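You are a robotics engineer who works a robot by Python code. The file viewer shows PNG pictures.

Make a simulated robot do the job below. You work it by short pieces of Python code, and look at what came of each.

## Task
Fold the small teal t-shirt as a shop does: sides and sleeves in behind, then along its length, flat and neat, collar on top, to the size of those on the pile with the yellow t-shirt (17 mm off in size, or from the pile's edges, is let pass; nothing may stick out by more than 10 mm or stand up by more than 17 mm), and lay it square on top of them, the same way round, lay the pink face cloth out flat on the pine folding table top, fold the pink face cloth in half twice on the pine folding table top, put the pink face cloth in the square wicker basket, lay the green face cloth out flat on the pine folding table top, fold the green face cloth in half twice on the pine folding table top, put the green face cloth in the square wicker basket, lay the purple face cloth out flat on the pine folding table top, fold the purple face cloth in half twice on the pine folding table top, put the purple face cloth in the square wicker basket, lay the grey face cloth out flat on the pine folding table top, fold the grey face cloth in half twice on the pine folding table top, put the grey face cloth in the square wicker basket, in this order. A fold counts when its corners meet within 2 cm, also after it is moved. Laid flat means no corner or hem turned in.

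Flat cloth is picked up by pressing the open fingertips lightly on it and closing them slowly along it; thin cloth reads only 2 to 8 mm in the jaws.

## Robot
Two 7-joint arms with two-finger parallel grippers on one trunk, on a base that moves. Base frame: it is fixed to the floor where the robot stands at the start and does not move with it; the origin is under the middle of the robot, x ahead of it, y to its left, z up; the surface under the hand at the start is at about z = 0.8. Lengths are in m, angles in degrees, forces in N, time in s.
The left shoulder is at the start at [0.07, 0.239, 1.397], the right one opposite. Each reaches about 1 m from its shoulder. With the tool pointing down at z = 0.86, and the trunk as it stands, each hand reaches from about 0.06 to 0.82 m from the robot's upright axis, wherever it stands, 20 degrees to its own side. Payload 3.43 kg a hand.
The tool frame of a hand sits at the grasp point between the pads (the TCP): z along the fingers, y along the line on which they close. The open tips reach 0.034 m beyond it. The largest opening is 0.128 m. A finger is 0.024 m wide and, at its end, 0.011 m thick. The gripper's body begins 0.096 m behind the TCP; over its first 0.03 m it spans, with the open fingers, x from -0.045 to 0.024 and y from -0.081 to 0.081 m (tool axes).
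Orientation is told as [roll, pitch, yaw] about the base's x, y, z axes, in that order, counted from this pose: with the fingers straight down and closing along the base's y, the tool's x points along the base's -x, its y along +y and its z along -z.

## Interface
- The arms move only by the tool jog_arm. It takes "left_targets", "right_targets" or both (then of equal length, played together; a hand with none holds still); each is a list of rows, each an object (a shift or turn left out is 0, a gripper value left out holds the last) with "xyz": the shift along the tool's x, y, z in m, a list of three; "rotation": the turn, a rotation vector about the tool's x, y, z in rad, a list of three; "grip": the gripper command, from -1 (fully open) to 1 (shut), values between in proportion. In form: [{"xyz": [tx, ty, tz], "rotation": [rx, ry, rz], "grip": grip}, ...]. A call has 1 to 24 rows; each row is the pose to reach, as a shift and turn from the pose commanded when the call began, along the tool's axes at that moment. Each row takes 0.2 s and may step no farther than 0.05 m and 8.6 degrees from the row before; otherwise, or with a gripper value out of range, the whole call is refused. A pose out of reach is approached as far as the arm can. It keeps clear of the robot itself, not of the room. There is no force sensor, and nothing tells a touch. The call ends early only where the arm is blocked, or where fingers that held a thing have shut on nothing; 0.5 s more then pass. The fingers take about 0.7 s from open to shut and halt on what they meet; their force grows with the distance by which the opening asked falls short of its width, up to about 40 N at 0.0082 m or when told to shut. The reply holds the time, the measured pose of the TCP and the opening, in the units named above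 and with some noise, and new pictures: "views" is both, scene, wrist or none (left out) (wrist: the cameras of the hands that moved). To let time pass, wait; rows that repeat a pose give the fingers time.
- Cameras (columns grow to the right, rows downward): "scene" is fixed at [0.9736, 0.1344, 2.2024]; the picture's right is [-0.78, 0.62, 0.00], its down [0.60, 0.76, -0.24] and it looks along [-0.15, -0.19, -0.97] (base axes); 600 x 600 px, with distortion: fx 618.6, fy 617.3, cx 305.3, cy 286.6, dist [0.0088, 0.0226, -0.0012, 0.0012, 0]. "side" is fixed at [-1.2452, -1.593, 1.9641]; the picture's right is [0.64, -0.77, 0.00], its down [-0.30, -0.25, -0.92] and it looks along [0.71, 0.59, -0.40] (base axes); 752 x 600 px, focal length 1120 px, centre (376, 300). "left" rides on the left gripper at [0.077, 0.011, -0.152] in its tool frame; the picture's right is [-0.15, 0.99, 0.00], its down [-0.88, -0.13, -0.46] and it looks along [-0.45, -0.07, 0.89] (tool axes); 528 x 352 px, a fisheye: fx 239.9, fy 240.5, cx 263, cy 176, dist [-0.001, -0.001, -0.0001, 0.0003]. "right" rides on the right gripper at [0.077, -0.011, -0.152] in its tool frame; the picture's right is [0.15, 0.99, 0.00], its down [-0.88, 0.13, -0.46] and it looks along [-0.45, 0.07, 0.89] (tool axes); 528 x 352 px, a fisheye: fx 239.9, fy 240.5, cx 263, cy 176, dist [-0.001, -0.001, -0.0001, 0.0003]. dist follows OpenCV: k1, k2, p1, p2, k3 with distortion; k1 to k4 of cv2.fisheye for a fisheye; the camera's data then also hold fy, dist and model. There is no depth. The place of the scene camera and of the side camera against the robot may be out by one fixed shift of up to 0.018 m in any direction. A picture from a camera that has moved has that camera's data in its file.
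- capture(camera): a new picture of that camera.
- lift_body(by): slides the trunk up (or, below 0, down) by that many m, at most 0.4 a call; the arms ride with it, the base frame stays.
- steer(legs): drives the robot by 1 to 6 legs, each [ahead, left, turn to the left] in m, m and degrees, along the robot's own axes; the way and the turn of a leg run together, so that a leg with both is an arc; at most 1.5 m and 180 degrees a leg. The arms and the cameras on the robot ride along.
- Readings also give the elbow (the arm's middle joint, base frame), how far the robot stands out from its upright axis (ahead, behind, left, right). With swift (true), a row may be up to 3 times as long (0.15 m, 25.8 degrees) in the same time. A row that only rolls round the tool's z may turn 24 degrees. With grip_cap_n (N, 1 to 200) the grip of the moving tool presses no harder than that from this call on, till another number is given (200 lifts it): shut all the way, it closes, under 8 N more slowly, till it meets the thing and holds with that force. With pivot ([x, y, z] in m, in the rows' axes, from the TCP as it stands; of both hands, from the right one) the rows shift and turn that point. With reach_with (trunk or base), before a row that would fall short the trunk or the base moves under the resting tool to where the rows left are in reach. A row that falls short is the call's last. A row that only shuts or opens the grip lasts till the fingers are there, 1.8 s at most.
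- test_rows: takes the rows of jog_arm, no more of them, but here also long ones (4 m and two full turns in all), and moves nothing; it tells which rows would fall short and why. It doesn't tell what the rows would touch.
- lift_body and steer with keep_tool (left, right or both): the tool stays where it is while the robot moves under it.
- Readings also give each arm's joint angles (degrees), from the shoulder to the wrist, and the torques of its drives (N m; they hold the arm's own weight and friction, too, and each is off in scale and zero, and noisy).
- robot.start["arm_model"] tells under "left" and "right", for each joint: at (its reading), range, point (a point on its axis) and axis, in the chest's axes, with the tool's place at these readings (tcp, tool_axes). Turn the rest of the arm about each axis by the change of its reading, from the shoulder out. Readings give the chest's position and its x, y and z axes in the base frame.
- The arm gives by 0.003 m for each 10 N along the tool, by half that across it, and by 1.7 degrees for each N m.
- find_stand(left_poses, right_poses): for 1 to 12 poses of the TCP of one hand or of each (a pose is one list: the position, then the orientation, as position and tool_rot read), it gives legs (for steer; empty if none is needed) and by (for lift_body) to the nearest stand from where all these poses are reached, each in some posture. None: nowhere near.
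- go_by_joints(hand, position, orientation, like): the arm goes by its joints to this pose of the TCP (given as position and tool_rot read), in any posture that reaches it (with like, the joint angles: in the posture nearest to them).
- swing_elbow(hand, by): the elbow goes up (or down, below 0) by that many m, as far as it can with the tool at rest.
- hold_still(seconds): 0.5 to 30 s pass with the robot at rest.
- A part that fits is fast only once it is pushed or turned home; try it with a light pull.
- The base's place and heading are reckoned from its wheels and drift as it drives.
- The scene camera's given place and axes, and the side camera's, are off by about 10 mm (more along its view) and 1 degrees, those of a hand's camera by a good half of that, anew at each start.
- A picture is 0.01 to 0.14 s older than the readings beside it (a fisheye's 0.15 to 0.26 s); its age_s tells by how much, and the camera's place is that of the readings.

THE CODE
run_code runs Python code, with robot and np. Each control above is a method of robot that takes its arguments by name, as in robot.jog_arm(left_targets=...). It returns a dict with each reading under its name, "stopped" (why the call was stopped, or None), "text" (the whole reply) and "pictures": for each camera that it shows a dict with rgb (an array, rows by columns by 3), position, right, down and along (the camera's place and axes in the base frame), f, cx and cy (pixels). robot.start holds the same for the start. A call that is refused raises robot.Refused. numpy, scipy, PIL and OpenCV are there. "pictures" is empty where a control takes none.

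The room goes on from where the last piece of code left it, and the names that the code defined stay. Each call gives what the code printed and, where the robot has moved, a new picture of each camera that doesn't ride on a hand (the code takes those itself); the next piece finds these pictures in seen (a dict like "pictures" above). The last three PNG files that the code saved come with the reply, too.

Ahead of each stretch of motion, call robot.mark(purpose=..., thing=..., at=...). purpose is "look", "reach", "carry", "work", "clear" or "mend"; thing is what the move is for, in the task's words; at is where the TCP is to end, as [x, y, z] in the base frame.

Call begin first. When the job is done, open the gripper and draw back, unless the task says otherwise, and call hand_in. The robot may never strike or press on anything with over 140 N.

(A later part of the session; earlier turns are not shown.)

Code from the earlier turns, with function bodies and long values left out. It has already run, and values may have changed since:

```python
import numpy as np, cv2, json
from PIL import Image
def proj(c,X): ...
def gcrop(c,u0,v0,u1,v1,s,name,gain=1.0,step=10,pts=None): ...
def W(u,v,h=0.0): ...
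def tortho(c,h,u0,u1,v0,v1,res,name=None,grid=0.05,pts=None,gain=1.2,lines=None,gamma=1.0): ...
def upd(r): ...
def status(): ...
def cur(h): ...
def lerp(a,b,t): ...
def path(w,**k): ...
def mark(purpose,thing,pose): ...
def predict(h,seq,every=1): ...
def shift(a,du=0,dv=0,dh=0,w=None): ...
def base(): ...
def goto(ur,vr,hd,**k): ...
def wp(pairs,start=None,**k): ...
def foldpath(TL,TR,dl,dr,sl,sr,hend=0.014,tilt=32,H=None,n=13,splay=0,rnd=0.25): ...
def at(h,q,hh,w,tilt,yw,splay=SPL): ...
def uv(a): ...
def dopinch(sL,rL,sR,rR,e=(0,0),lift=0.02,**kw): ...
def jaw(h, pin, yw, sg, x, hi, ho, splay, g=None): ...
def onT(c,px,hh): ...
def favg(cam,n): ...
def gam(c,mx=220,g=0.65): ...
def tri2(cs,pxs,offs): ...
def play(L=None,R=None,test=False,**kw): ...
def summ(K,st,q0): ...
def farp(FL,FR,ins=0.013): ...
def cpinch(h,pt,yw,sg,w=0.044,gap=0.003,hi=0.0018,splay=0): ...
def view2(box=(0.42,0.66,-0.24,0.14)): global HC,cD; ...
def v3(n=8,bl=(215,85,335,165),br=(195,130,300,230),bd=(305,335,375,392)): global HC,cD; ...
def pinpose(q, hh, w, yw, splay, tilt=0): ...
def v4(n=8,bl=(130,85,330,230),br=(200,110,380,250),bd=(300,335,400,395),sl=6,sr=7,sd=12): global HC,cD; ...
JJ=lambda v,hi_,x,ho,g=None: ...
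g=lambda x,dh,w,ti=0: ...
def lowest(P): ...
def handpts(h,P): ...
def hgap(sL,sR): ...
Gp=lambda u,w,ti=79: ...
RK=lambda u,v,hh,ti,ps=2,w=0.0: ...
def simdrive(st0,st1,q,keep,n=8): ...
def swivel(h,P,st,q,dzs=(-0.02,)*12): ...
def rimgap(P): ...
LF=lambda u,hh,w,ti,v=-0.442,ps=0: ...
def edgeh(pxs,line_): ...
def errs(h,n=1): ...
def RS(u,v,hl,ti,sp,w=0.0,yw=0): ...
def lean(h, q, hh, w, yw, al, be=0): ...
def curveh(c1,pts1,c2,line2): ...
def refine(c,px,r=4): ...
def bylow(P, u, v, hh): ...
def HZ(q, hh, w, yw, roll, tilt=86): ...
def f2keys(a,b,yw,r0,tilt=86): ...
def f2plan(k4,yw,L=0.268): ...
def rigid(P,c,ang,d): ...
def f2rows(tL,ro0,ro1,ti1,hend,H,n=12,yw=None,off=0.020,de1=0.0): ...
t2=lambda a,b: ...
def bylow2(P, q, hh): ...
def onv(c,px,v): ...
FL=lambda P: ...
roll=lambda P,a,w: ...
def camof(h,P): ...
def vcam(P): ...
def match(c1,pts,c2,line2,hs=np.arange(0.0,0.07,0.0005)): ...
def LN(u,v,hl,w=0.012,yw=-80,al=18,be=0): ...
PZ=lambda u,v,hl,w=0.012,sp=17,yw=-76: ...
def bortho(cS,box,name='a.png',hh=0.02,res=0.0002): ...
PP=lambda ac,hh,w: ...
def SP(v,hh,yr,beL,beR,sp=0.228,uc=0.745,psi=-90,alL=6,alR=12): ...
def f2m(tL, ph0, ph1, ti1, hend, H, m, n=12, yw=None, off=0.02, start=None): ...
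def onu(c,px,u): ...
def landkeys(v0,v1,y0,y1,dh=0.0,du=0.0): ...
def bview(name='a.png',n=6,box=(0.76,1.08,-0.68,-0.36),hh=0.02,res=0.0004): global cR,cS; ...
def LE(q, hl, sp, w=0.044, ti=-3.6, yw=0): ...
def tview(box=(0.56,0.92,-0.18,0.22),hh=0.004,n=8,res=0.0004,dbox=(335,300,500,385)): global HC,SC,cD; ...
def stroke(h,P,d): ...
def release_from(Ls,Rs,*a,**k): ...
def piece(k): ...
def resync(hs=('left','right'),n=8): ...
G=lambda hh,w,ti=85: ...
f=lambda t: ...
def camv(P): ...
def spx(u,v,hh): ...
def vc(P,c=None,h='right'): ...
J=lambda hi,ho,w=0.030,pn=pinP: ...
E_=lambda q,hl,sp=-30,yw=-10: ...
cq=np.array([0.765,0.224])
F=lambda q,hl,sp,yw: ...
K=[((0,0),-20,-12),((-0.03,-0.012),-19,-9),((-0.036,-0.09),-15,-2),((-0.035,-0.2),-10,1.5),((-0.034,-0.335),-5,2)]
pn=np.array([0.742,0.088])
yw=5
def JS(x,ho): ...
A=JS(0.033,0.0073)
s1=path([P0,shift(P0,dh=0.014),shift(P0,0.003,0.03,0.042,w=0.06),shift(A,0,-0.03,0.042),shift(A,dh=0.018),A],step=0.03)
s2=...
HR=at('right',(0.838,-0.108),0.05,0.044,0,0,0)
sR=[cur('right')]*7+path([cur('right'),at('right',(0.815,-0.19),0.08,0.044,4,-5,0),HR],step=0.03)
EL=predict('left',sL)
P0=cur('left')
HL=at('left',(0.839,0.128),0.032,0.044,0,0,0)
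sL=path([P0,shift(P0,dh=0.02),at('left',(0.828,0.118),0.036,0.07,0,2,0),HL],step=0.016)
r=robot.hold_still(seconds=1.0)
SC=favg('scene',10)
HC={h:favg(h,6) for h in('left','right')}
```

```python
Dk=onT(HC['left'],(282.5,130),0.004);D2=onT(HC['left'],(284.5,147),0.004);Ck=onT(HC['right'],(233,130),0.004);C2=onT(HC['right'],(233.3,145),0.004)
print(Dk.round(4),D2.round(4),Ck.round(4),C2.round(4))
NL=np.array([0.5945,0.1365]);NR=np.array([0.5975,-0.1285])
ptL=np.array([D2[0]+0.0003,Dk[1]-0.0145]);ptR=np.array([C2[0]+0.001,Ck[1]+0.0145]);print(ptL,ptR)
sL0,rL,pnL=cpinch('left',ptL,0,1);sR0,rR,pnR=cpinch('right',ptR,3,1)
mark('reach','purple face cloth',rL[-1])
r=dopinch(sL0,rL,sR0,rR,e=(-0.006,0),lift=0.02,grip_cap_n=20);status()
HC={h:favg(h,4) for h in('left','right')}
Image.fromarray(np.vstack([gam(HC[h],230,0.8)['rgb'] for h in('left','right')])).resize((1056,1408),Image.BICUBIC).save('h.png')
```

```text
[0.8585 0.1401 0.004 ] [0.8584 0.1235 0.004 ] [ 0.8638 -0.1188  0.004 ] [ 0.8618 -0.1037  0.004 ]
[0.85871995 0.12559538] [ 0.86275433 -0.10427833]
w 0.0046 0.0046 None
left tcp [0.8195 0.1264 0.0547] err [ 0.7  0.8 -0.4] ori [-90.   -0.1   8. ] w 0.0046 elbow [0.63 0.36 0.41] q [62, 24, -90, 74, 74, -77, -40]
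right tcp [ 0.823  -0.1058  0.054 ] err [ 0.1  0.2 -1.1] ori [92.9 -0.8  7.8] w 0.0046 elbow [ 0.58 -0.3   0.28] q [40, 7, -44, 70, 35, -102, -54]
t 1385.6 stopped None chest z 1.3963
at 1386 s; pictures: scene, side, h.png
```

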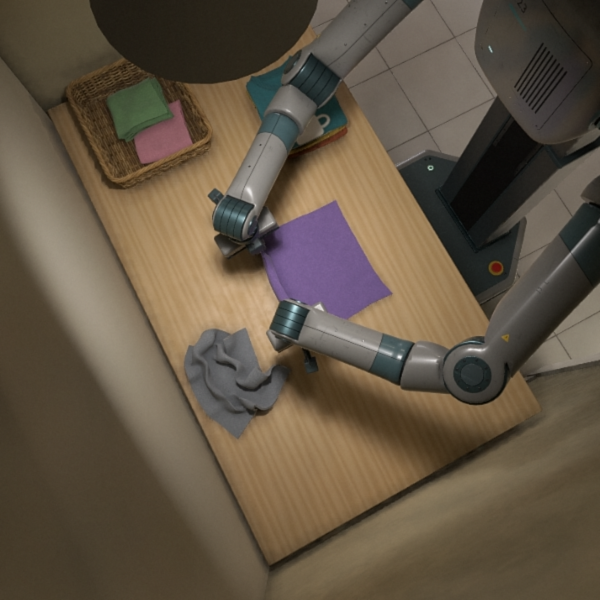

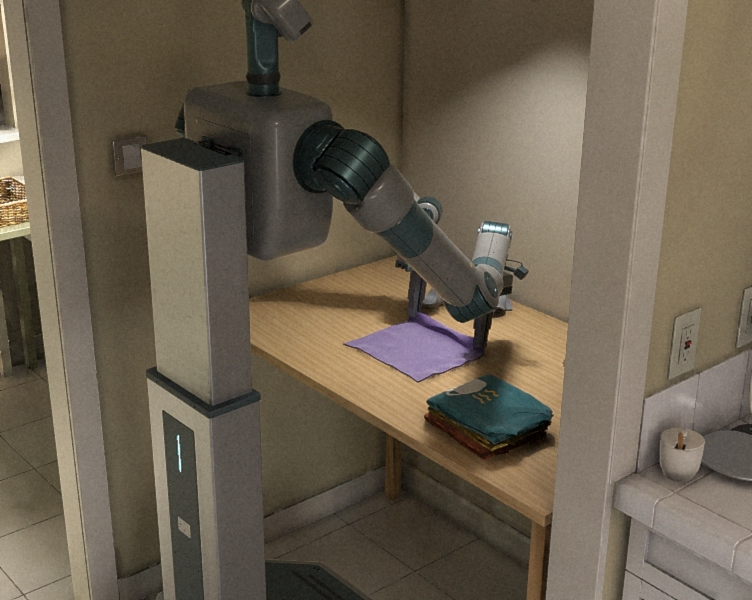

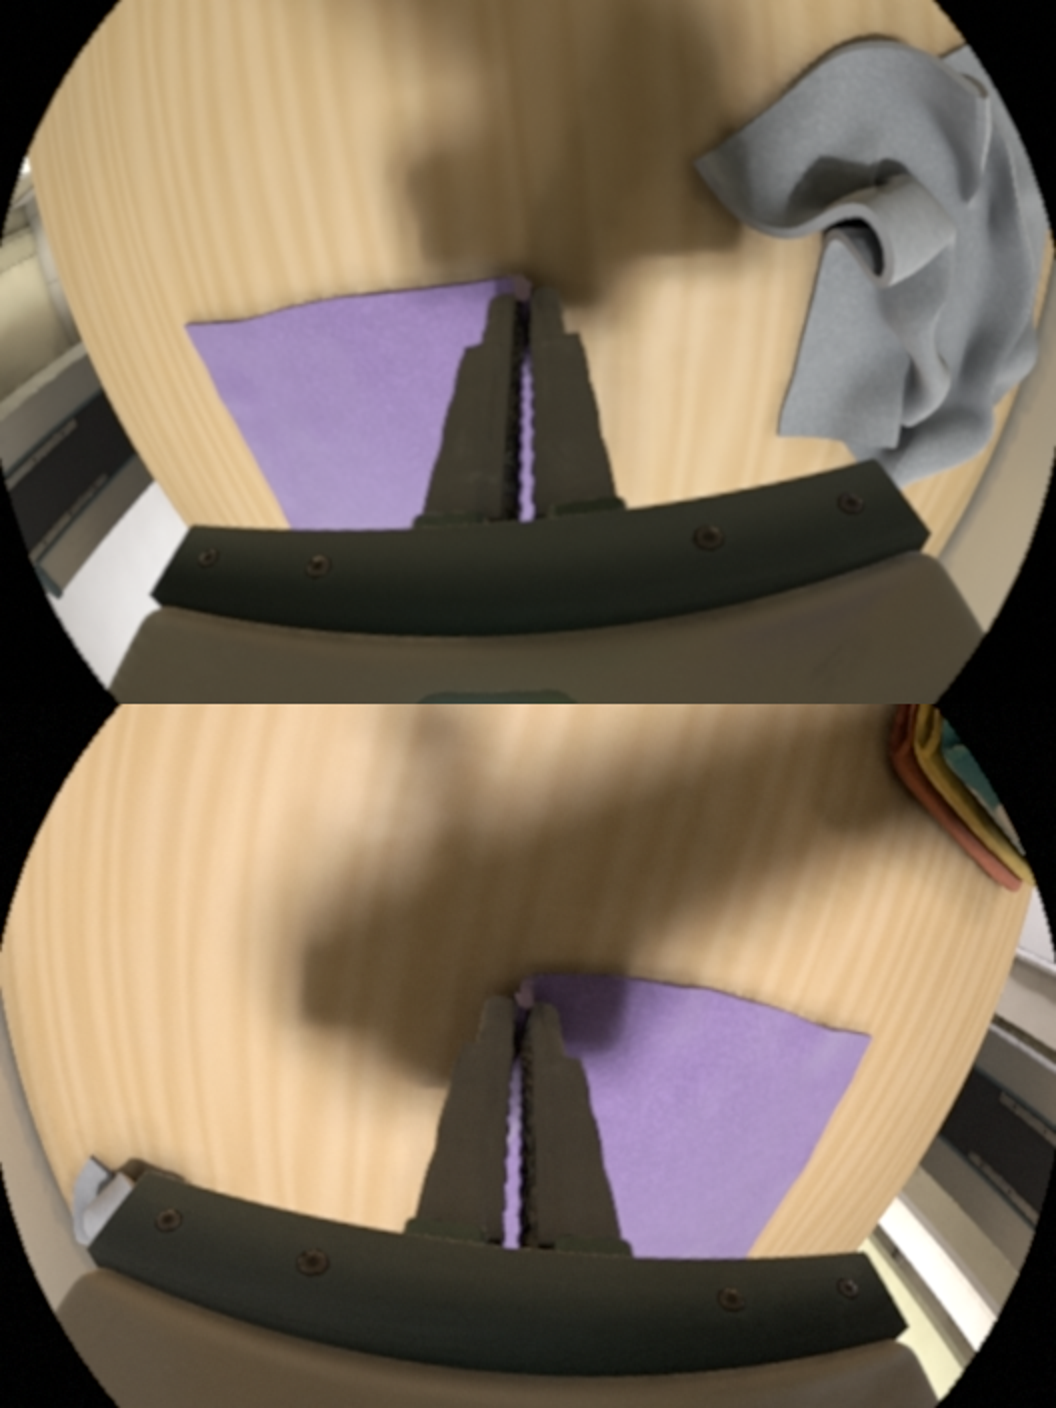

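```python
(sL,sR),y=foldpath(NL,NR,0.0345,0.0355,0.0215,0.0095,0.023,tilt=32,H=0.066,n=12)
EL=predict('left',sL);ER=predict('right',sR);print(hgap(sL,sR).min());r=play(sL,sR,test=True)
if 'every row' in r['text'] and EL[:,1].max()<0.475 and ER[:,2].min()>0.19:
    mark('work','purple face cloth',sL[-1]);r=play(sL,sR,grip_cap_n=25);status()
tview(box=(0.56,0.80,-0.17,0.17),hh=0.008,res=0.0003)
```

```text
yaw 0.6 targets {'left': array([0.62924117, 0.11539192]), 'right': array([ 0.63289019, -0.11859875])} H 0.066
left elbow v range 0.38 0.45 h min 0.33 end [0.51 0.44 0.33] q [44, 37, -106, 126, 2, -87, 12] res 0.0
right elbow v range -0.43 -0.32 h min 0.2 end [ 0.36 -0.43  0.2 ] q [8, 25, -61, 123, -10, -90, -26] res 0.0
0.137
test 13 rows: every row is in reach
left tcp [0.6115 0.1156 0.0521] err [0.3 0.4 0.3] ori [-89.4   0.3 -31.9] w 0.0043 elbow [0.51 0.44 0.33] q [42, 38, -104, 126, 1, -87, 11]
right tcp [ 0.615  -0.1195  0.0511] err [ 0.1 -0.7 -0.7] ori [ 90.7   0.2 -31.8] w 0.0043 elbow [ 0.36 -0.43  0.2 ] q [8, 25, -62, 123, -10, -90, -26]
t 1388.7 stopped None chest z 1.3974
at 1389 s; pictures: scene, side, a.png, h.png, d.png
```

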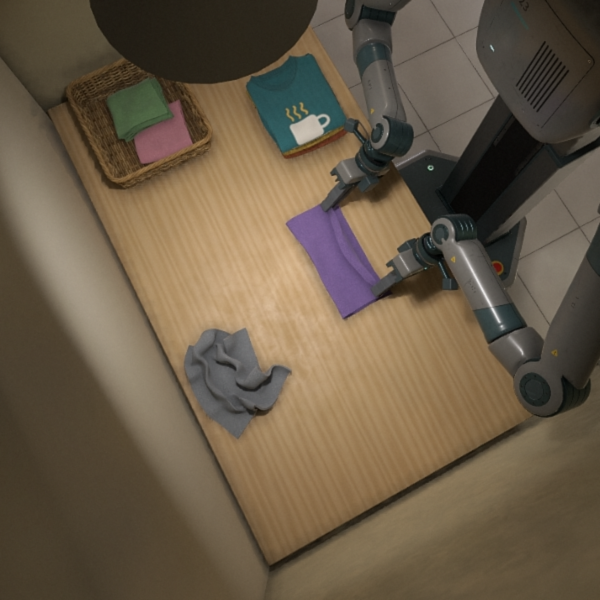

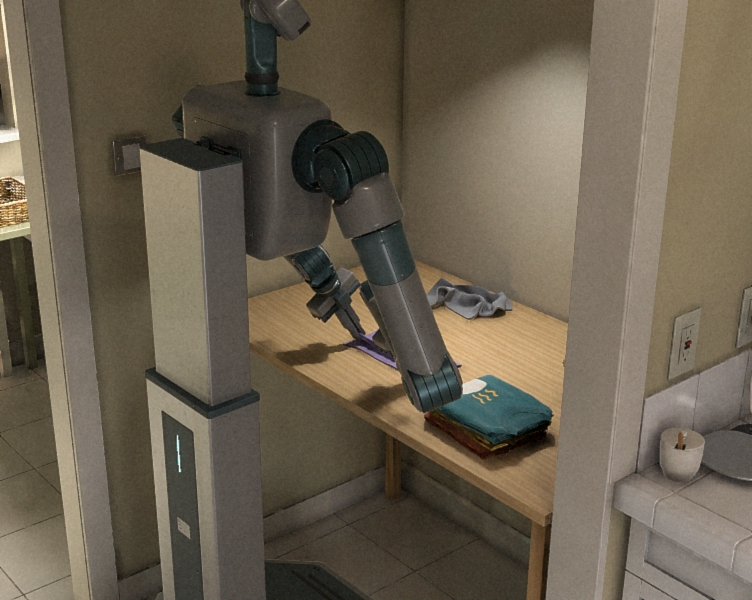

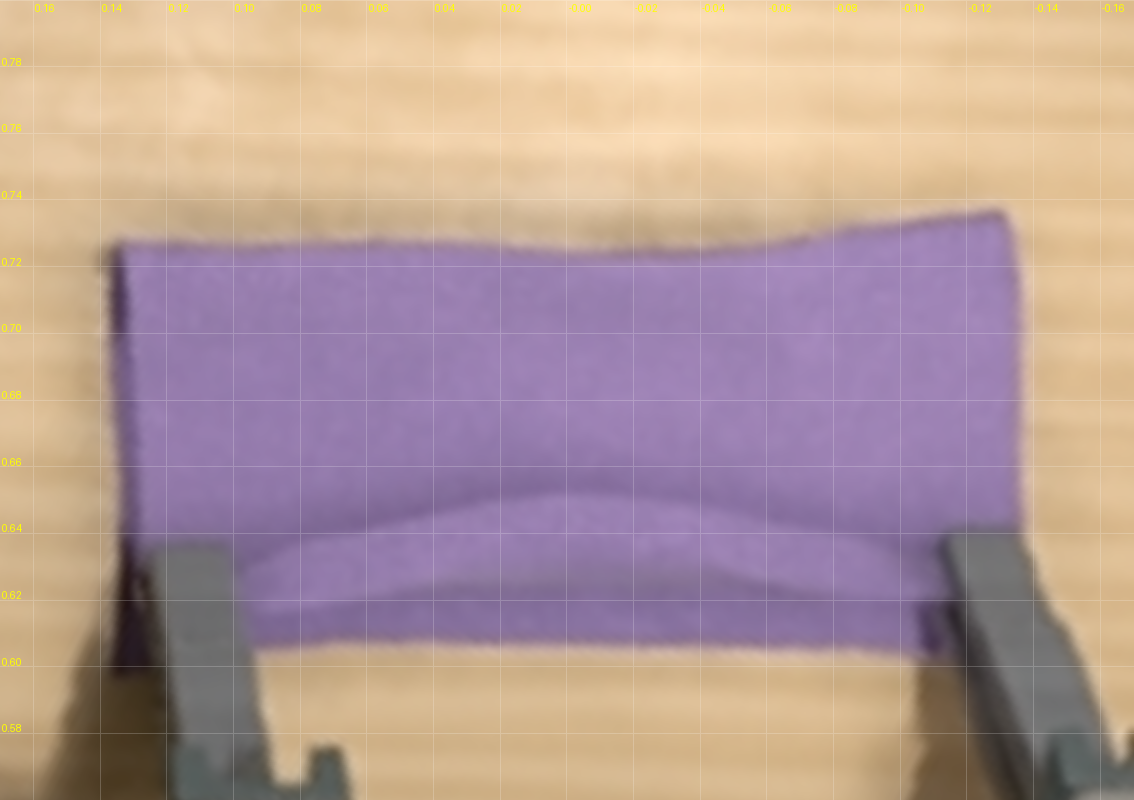

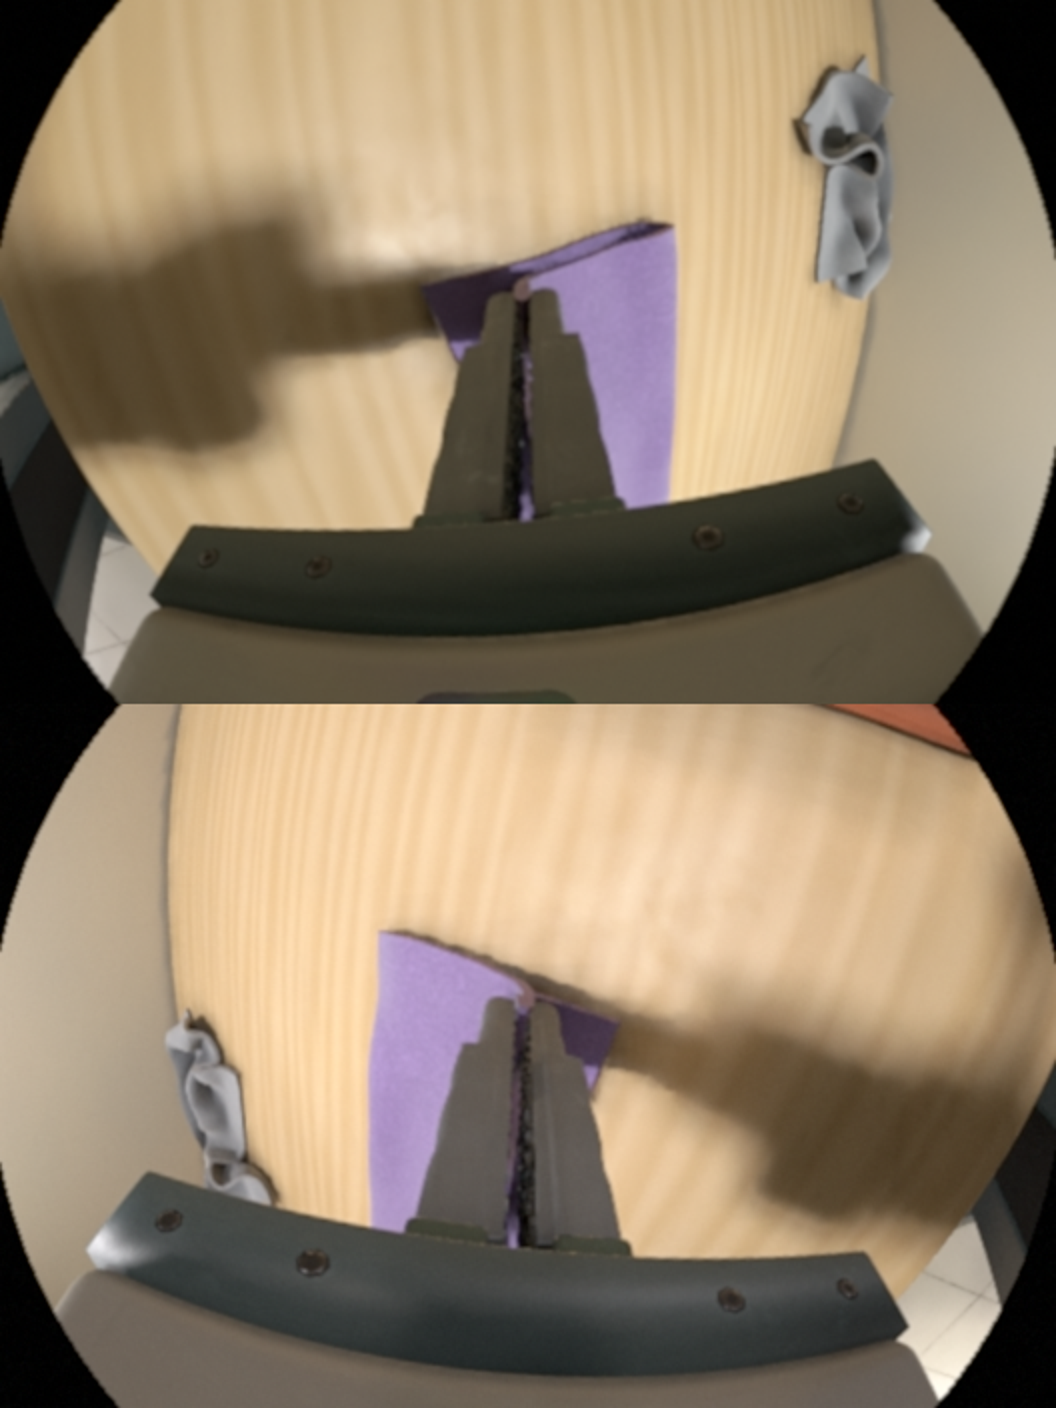

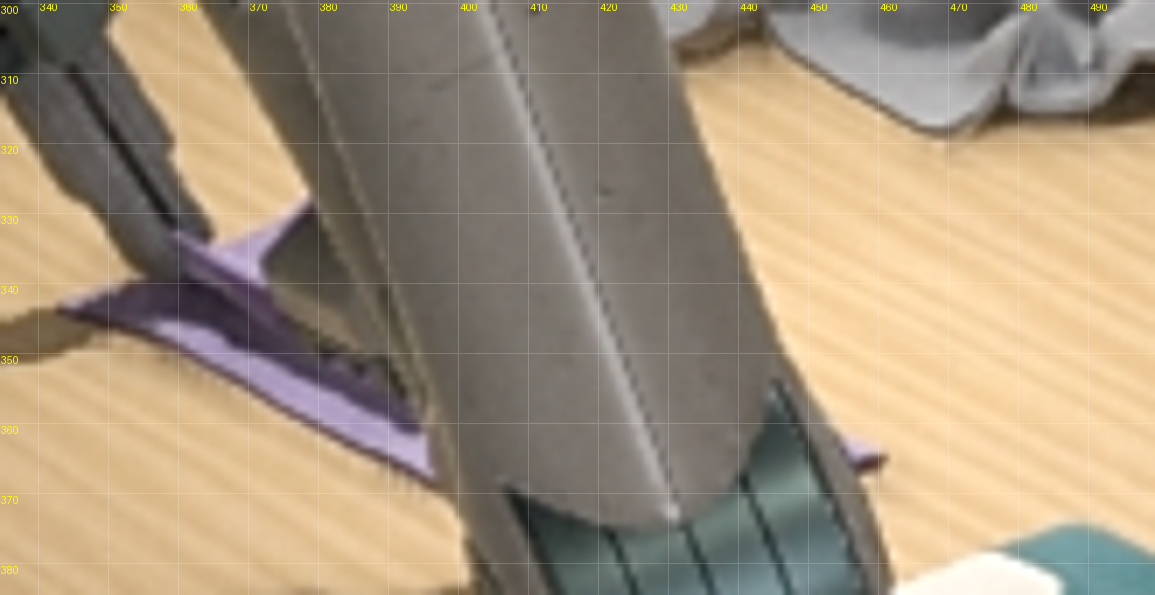

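```python
cR=HC['right']
def spx0(u,v,hh): return proj(SC,W(u,v,hh)[None])[0]
print('crease R',tri2([cR,SC],[(190,114),spx0(0.736,-0.131,0.008)],[(0,0),(0.002,-0.001)]),'near',onT(cR,(310,159.5),0.004).round(4))
cg=vc(at('right',(0.63368,-0.09441),0.023,0,32,-0.7,0))
print('green crease R',tri2([cg,SC],[(187.5,106.5),spx0(0.7305,-0.119,0.008)],[(0,0),(0.002,-0.001)]),'near',onT(cg,(313,150.5),0.004).round(4))
print('crease L',onT(HC['left'],(337,113),0.012).round(4),'near',onT(HC['left'],(211,143.5),0.004).round(4))
gcrop(gam(cR,200,0.7),180,100,320,180,8,'b.png',1.0,10)
cD=favg('side',12);gcrop(gam(cD,200,0.8),440,345,480,380,20,'d.png',1.0,5)
```

```text
crease R (array([ 0.7335, -0.1325,  0.0021]), [0.0007, 0.0007]) near [ 0.5966 -0.1311  0.004 ]
green crease R (array([ 0.7295, -0.1193,  0.0097]), [0.0019, 0.0019]) near [ 0.5964 -0.1139  0.004 ]
crease L [0.7309 0.1302 0.012 ] near [0.5944 0.1345 0.004 ]
at 1389 s; pictures: b.png, d.png
```

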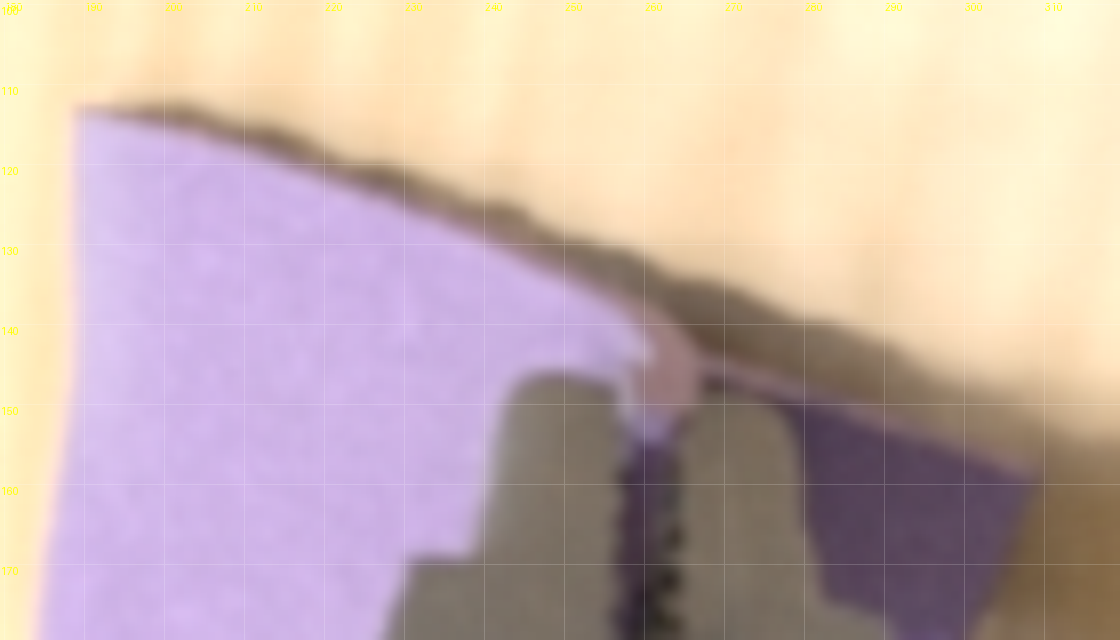

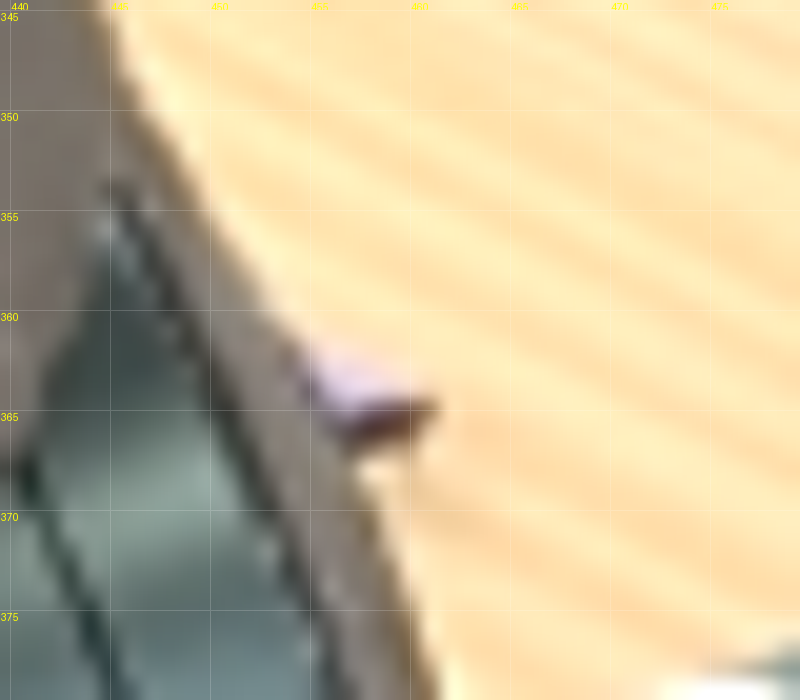

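```python
import linecache, inspect
status()
ks=[k for k in linecache.cache if not k.endswith('.py')]
print(ks[-60:])
```

```text
left tcp [0.6115 0.1156 0.0521] err [0.3 0.4 0.3] ori [-89.4   0.3 -31.9] w 0.0043 elbow [0.51 0.44 0.33] q [42, 38, -104, 126, 1, -87, 11]
right tcp [ 0.615  -0.1195  0.0511] err [ 0.1 -0.7 -0.7] ori [ 90.7   0.2 -31.8] w 0.0043 elbow [ 0.36 -0.43  0.2 ] q [8, 25, -62, 123, -10, -90, -26]
t 1388.7 stopped None chest z 1.3974
['code631', 'code632', 'code633', 'code634', 'code635', 'code636', 'code637', 'code638', 'code639', 'code640', 'code641', 'code642', 'code643', 'code644', 'code645', 'code646', 'code647', 'code648', 'code649', 'code650', 'code651', 'code652', 'code653', 'code654', 'code655', 'code656', 'code657', 'code658', 'code659', 'code660', 'code661', 'code662', 'code663', 'code664', 'code665', 'code666', 'code667', 'code668', 'code669', 'code670', 'code671', 'code672', 'code673', 'code674', 'code675', 'code676', 'code677', 'code678', 'code679', 'code680', 'code681', 'code682', 'code683', 'code684', 'code685', 'code686', 'code687', 'code688', 'code689', 'code690']
at 1389 s; pictures: none, as the robot has not moved
```

```python
tview(box=(0.56,0.80,-0.17,0.19),hh=0.008,res=0.0003)
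```

```text
at 1389 s; pictures: a.png, h.png, d.png
```

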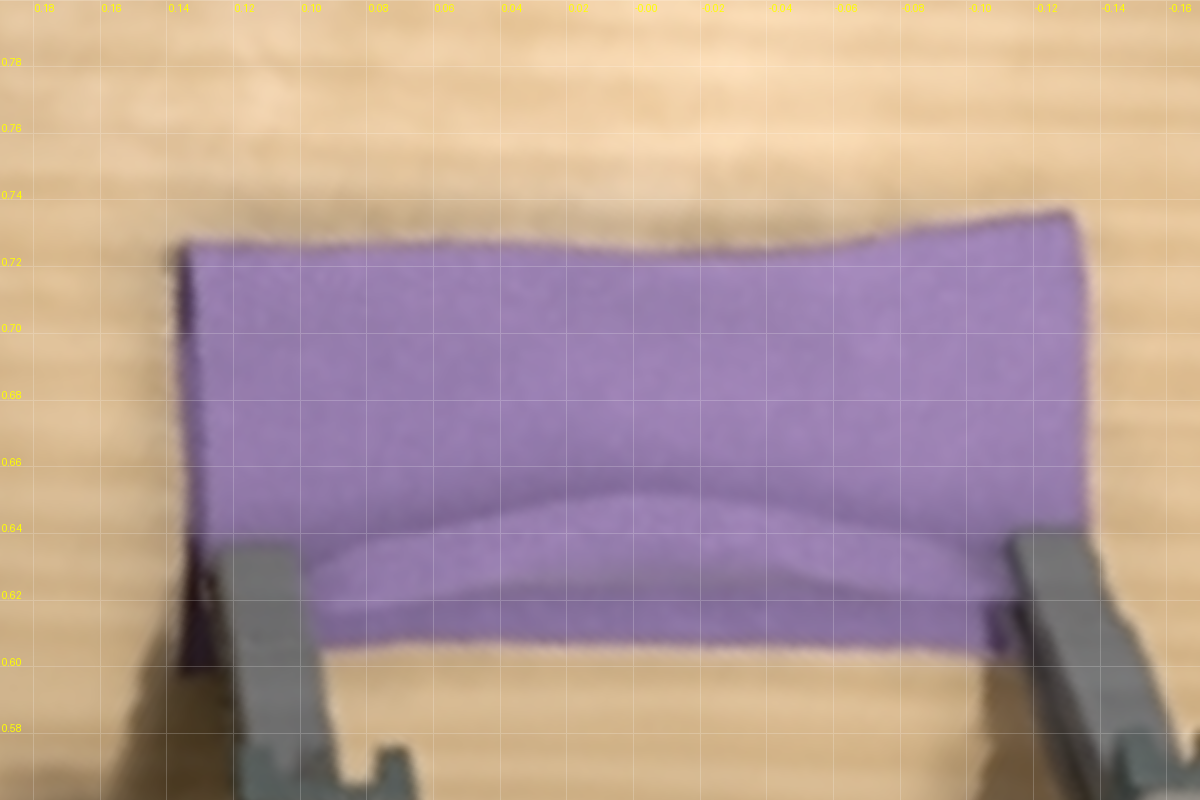

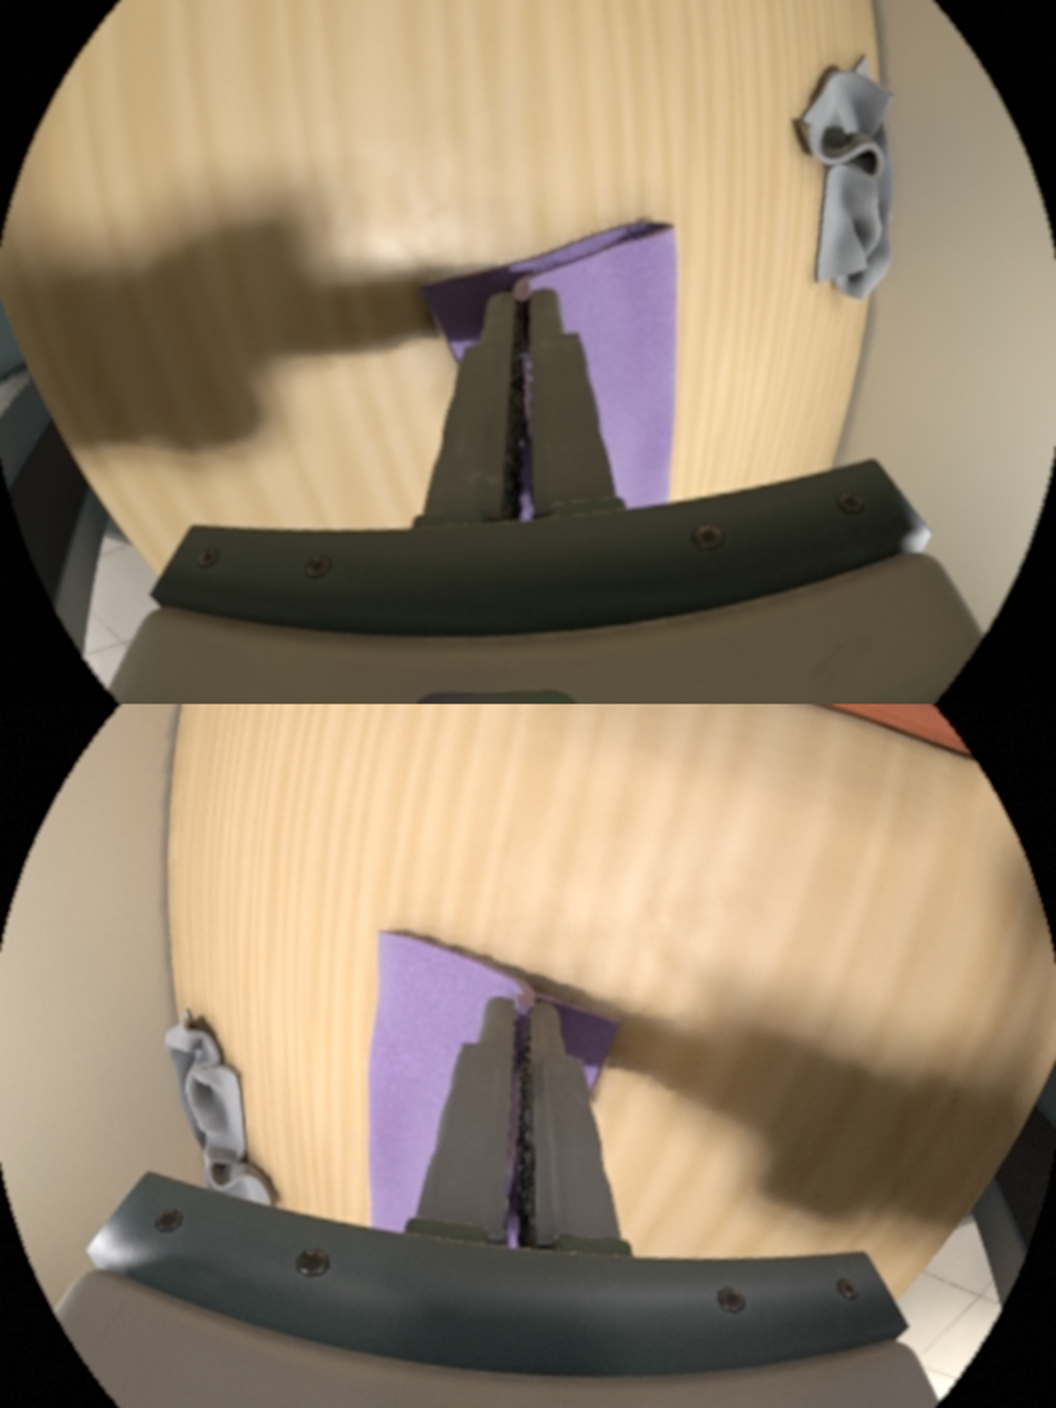

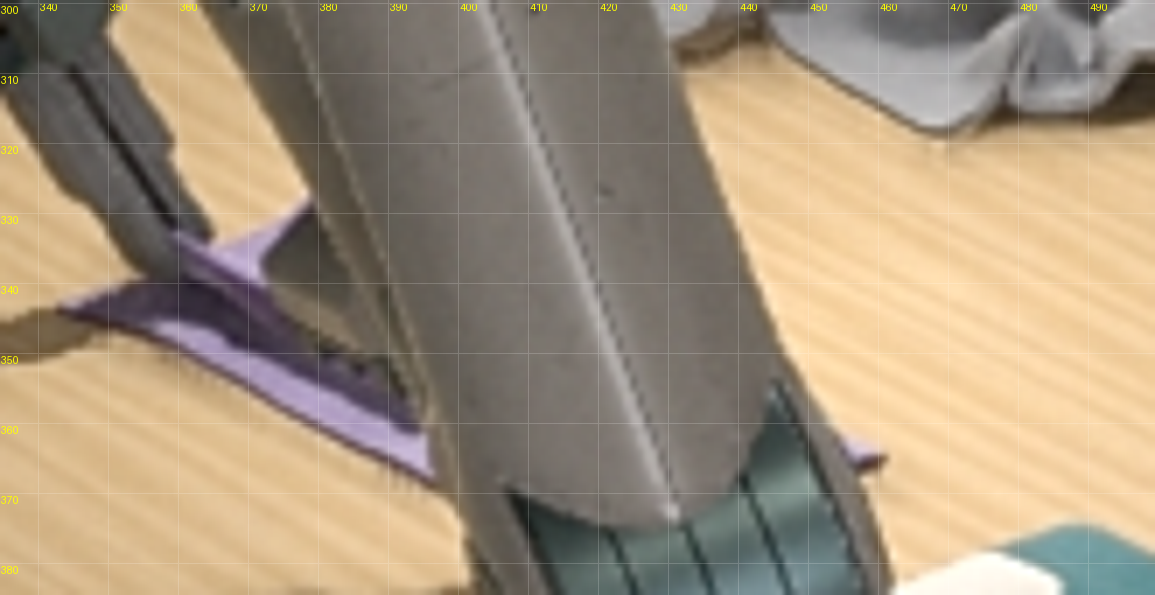

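```python
L0=cur('left');R0_=shift(cur('right'),-0.0035)
sL=[L0,shift(L0,dh=-0.005),shift(L0,dh=-0.0085)];sR=[R0_,shift(R0_,dh=-0.005),shift(R0_,dh=-0.0085)]
rl,rr=release_from(sL[-1],sR[-1],32,y,w=0.044,back=0.042,up=0.020,out=0.002)
EL=predict('left',sL+rl);ER=predict('right',sR+rr)
mark('clear','purple face cloth',rl[-1]);r=play(sL+rl,sR+rr,grip_cap_n=25);status()
tview(box=(0.56,0.80,-0.17,0.19),hh=0.008,res=0.0003)
```

```text
left elbow v range 0.44 0.45 h min 0.33 end [0.51 0.45 0.34] q [43, 38, -104, 134, 2, -94, 11] res 0.0001
right elbow v range -0.43 -0.43 h min 0.2 end [ 0.35 -0.43  0.2 ] q [7, 25, -62, 131, -12, -98, -27] res 0.0001
left tcp [0.586  0.118  0.0935] err [ 0.3  1.1 -0.2] ori [-89.3   0.2 -31.9] w 0.0441 elbow [0.5  0.45 0.33] q [43, 39, -104, 135, 2, -94, 11]
right tcp [ 0.5857 -0.1217  0.0929] err [-0.2 -0.6 -0.8] ori [ 90.6   0.3 -31.8] w 0.0438 elbow [ 0.35 -0.43  0.2 ] q [6, 25, -62, 131, -12, -98, -27]
t 1391.2 stopped None chest z 1.3968
at 1391 s; pictures: scene, side, a.png, h.png, d.png
```

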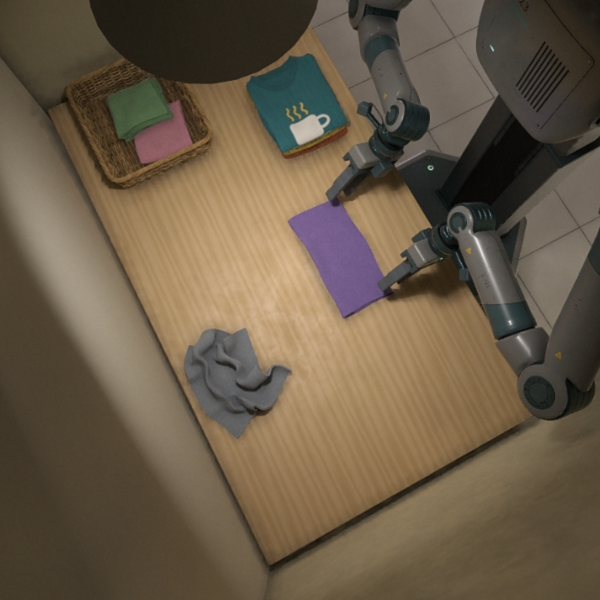

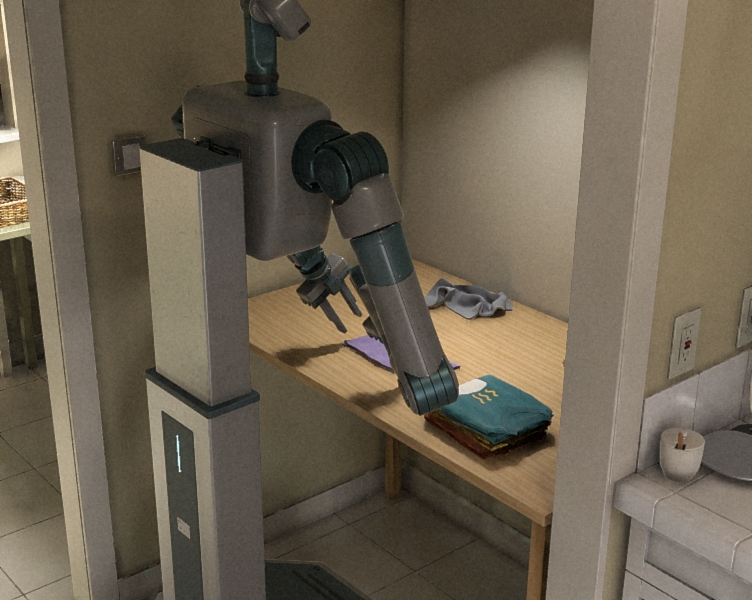

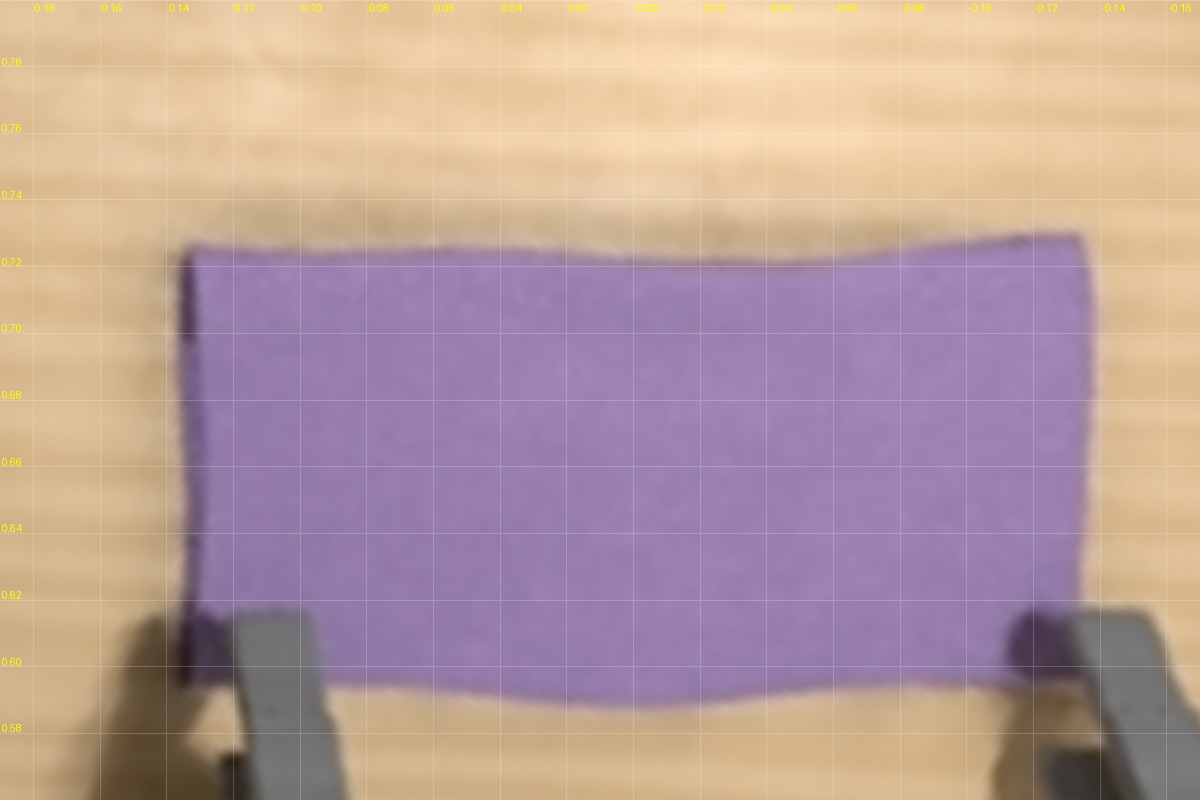

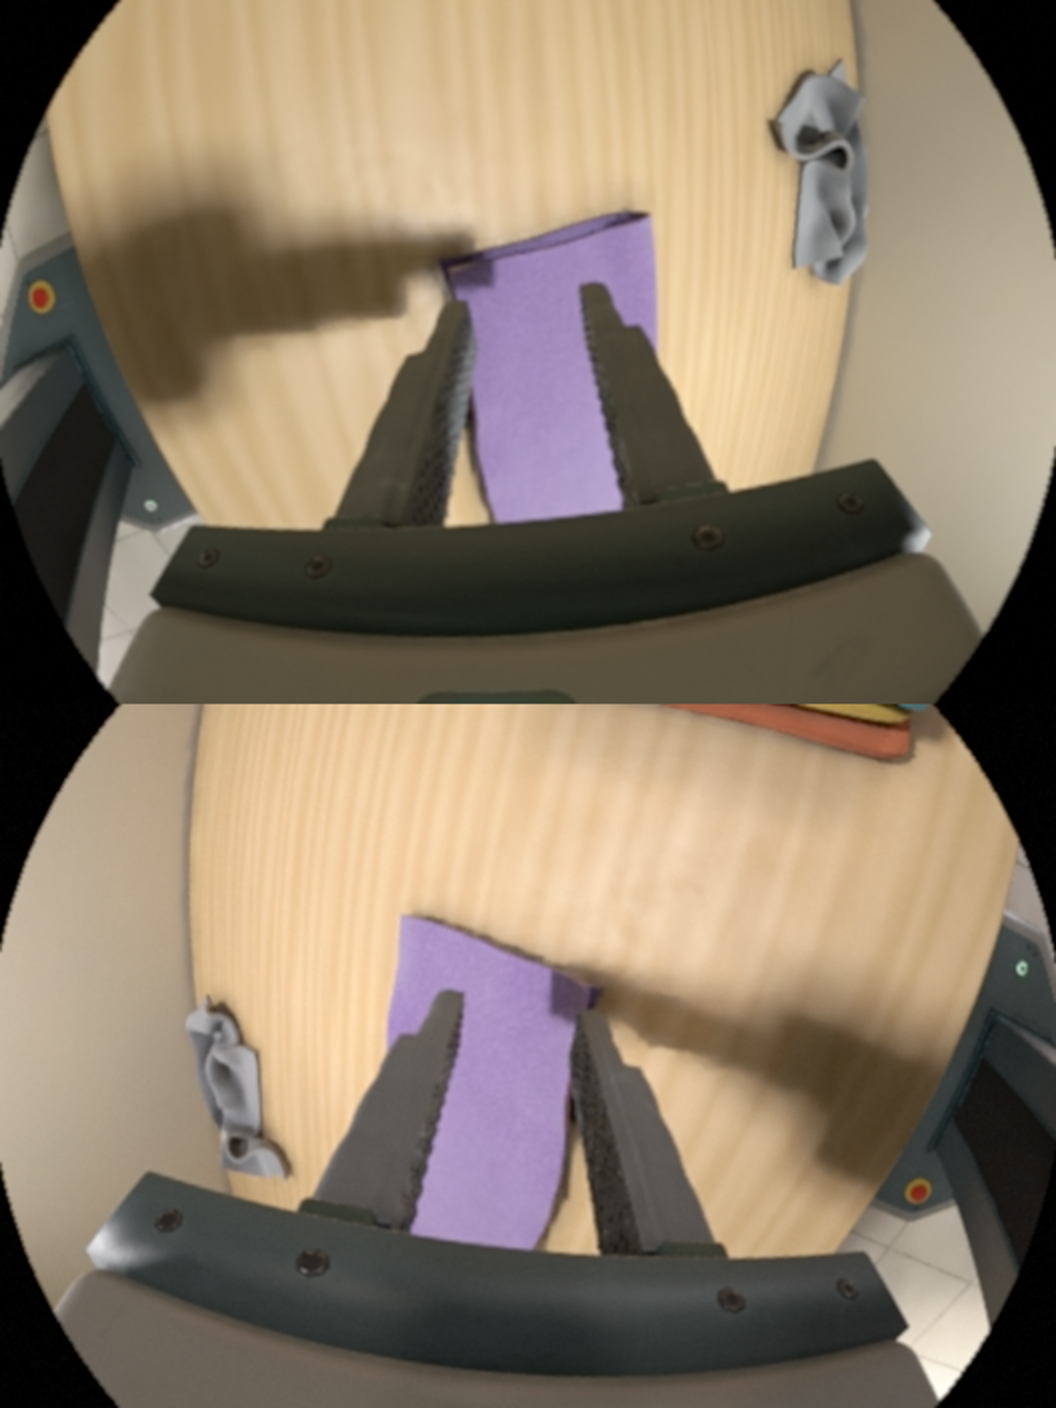

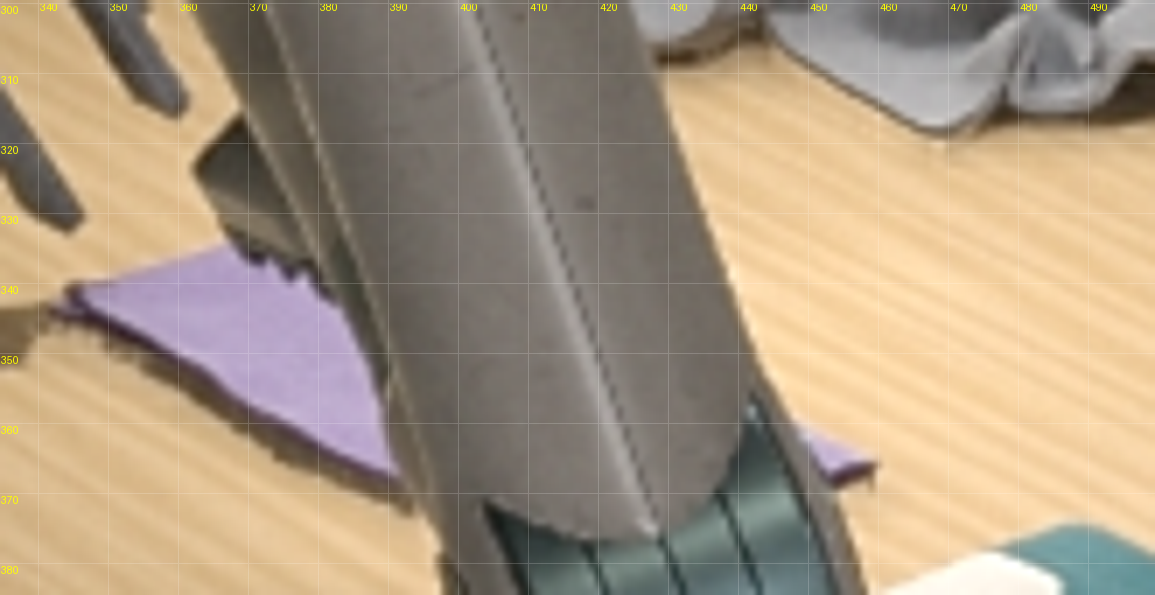

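```python
HC={h:favg(h,8) for h in('left','right')}
gcrop(gam(HC['left'],170,0.7),205,110,265,155,14,'a.png',1.0,5);gcrop(gam(HC['right'],170,0.7),265,120,325,165,14,'b.png',1.0,5)
for h,px,hh in(('left',(222,131),0.004),('left',(324,107),0.010),('right',(300,143),0.004),('right',(201,106),0.008)): print(h,onT(HC[h],px,hh).round(4))
```

```text
left [0.5949 0.1326 0.004 ]
left [0.7295 0.1293 0.01  ]
right [ 0.5928 -0.1293  0.004 ]
right [ 0.7243 -0.136   0.008 ]
at 1391 s; pictures: a.png, b.png
```

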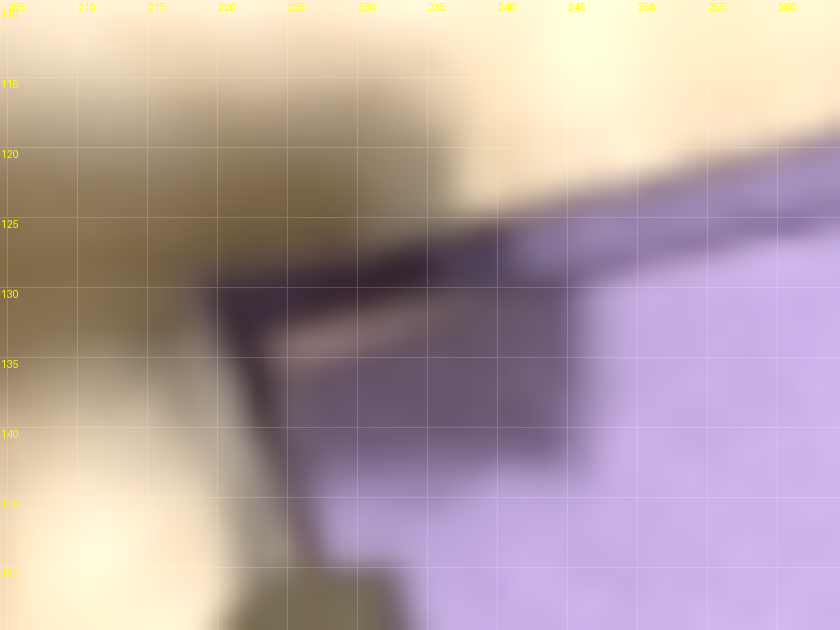

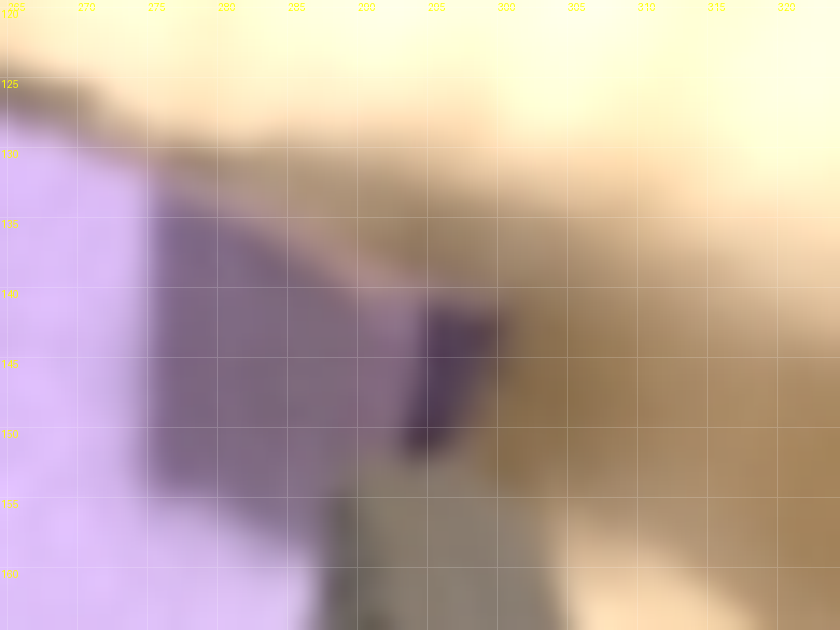

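```python
print('L bottom',onT(HC['left'],(219,129.5),0.003).round(4),'top',[onT(HC['left'],(223.5,133.5),h_).round(4) for h_ in(0.008,0.012)])
print('R bottom',onT(HC['right'],(300.5,141.5),0.003).round(4),'top',[onT(HC['right'],(294.5,141),h_).round(4) for h_ in(0.008,0.012)])
kL0=np.array([0.5940,0.1345]);y0=-0.3;YS=7;e1=uv(YS);e2=uv(YS+90)
PL=at('left',kL0+uv(y0)*0.062-uv(y0+90)*0.05,0.0072,0.058,0,y0,0);PR=at('right',kL0+uv(y0)*0.062-uv(y0+90)*0.212,0.0072,0.058,0,y0,0)
sL,sR=wp([(shift(PL,dh=0.04),shift(PR,dh=0.04)),(shift(PL,dh=0.004),shift(PR,dh=0.004))],step=0.022,ang=6.5);sL+=[PL];sR+=[PR]
d=(-0.043,-0.0865)
for t in (0.1,0.3,0.55,0.8,0.94,1.0):
    sL.append(rigid(PL,kL0,(YS-y0)*t,np.array(d)*t));sR.append(rigid(PR,kL0,(YS-y0)*t,np.array(d)*t))
EL=predict('left',sL);ER=predict('right',sR);print(hgap(sL,sR).min(),len(sL),base());r=play(sL,sR,test=True)
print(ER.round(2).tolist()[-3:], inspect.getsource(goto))
```

```text
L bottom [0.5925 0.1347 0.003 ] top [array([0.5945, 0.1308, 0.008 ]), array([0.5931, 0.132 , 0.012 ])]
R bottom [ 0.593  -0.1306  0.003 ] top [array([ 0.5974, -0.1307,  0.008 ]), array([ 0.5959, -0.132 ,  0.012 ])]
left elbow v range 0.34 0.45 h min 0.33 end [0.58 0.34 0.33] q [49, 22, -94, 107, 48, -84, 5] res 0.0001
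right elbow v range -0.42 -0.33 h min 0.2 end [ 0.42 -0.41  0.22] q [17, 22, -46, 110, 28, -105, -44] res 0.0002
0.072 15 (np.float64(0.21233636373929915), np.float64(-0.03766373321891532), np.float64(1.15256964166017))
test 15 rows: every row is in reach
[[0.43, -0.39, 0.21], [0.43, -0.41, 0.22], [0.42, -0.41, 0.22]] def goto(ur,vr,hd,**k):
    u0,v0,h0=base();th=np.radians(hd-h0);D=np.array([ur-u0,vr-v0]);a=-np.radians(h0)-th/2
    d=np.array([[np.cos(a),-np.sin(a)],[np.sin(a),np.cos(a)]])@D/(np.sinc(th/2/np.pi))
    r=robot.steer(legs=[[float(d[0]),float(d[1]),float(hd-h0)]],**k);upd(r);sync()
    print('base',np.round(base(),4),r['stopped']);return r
at 1391 s; pictures: scene, side
```

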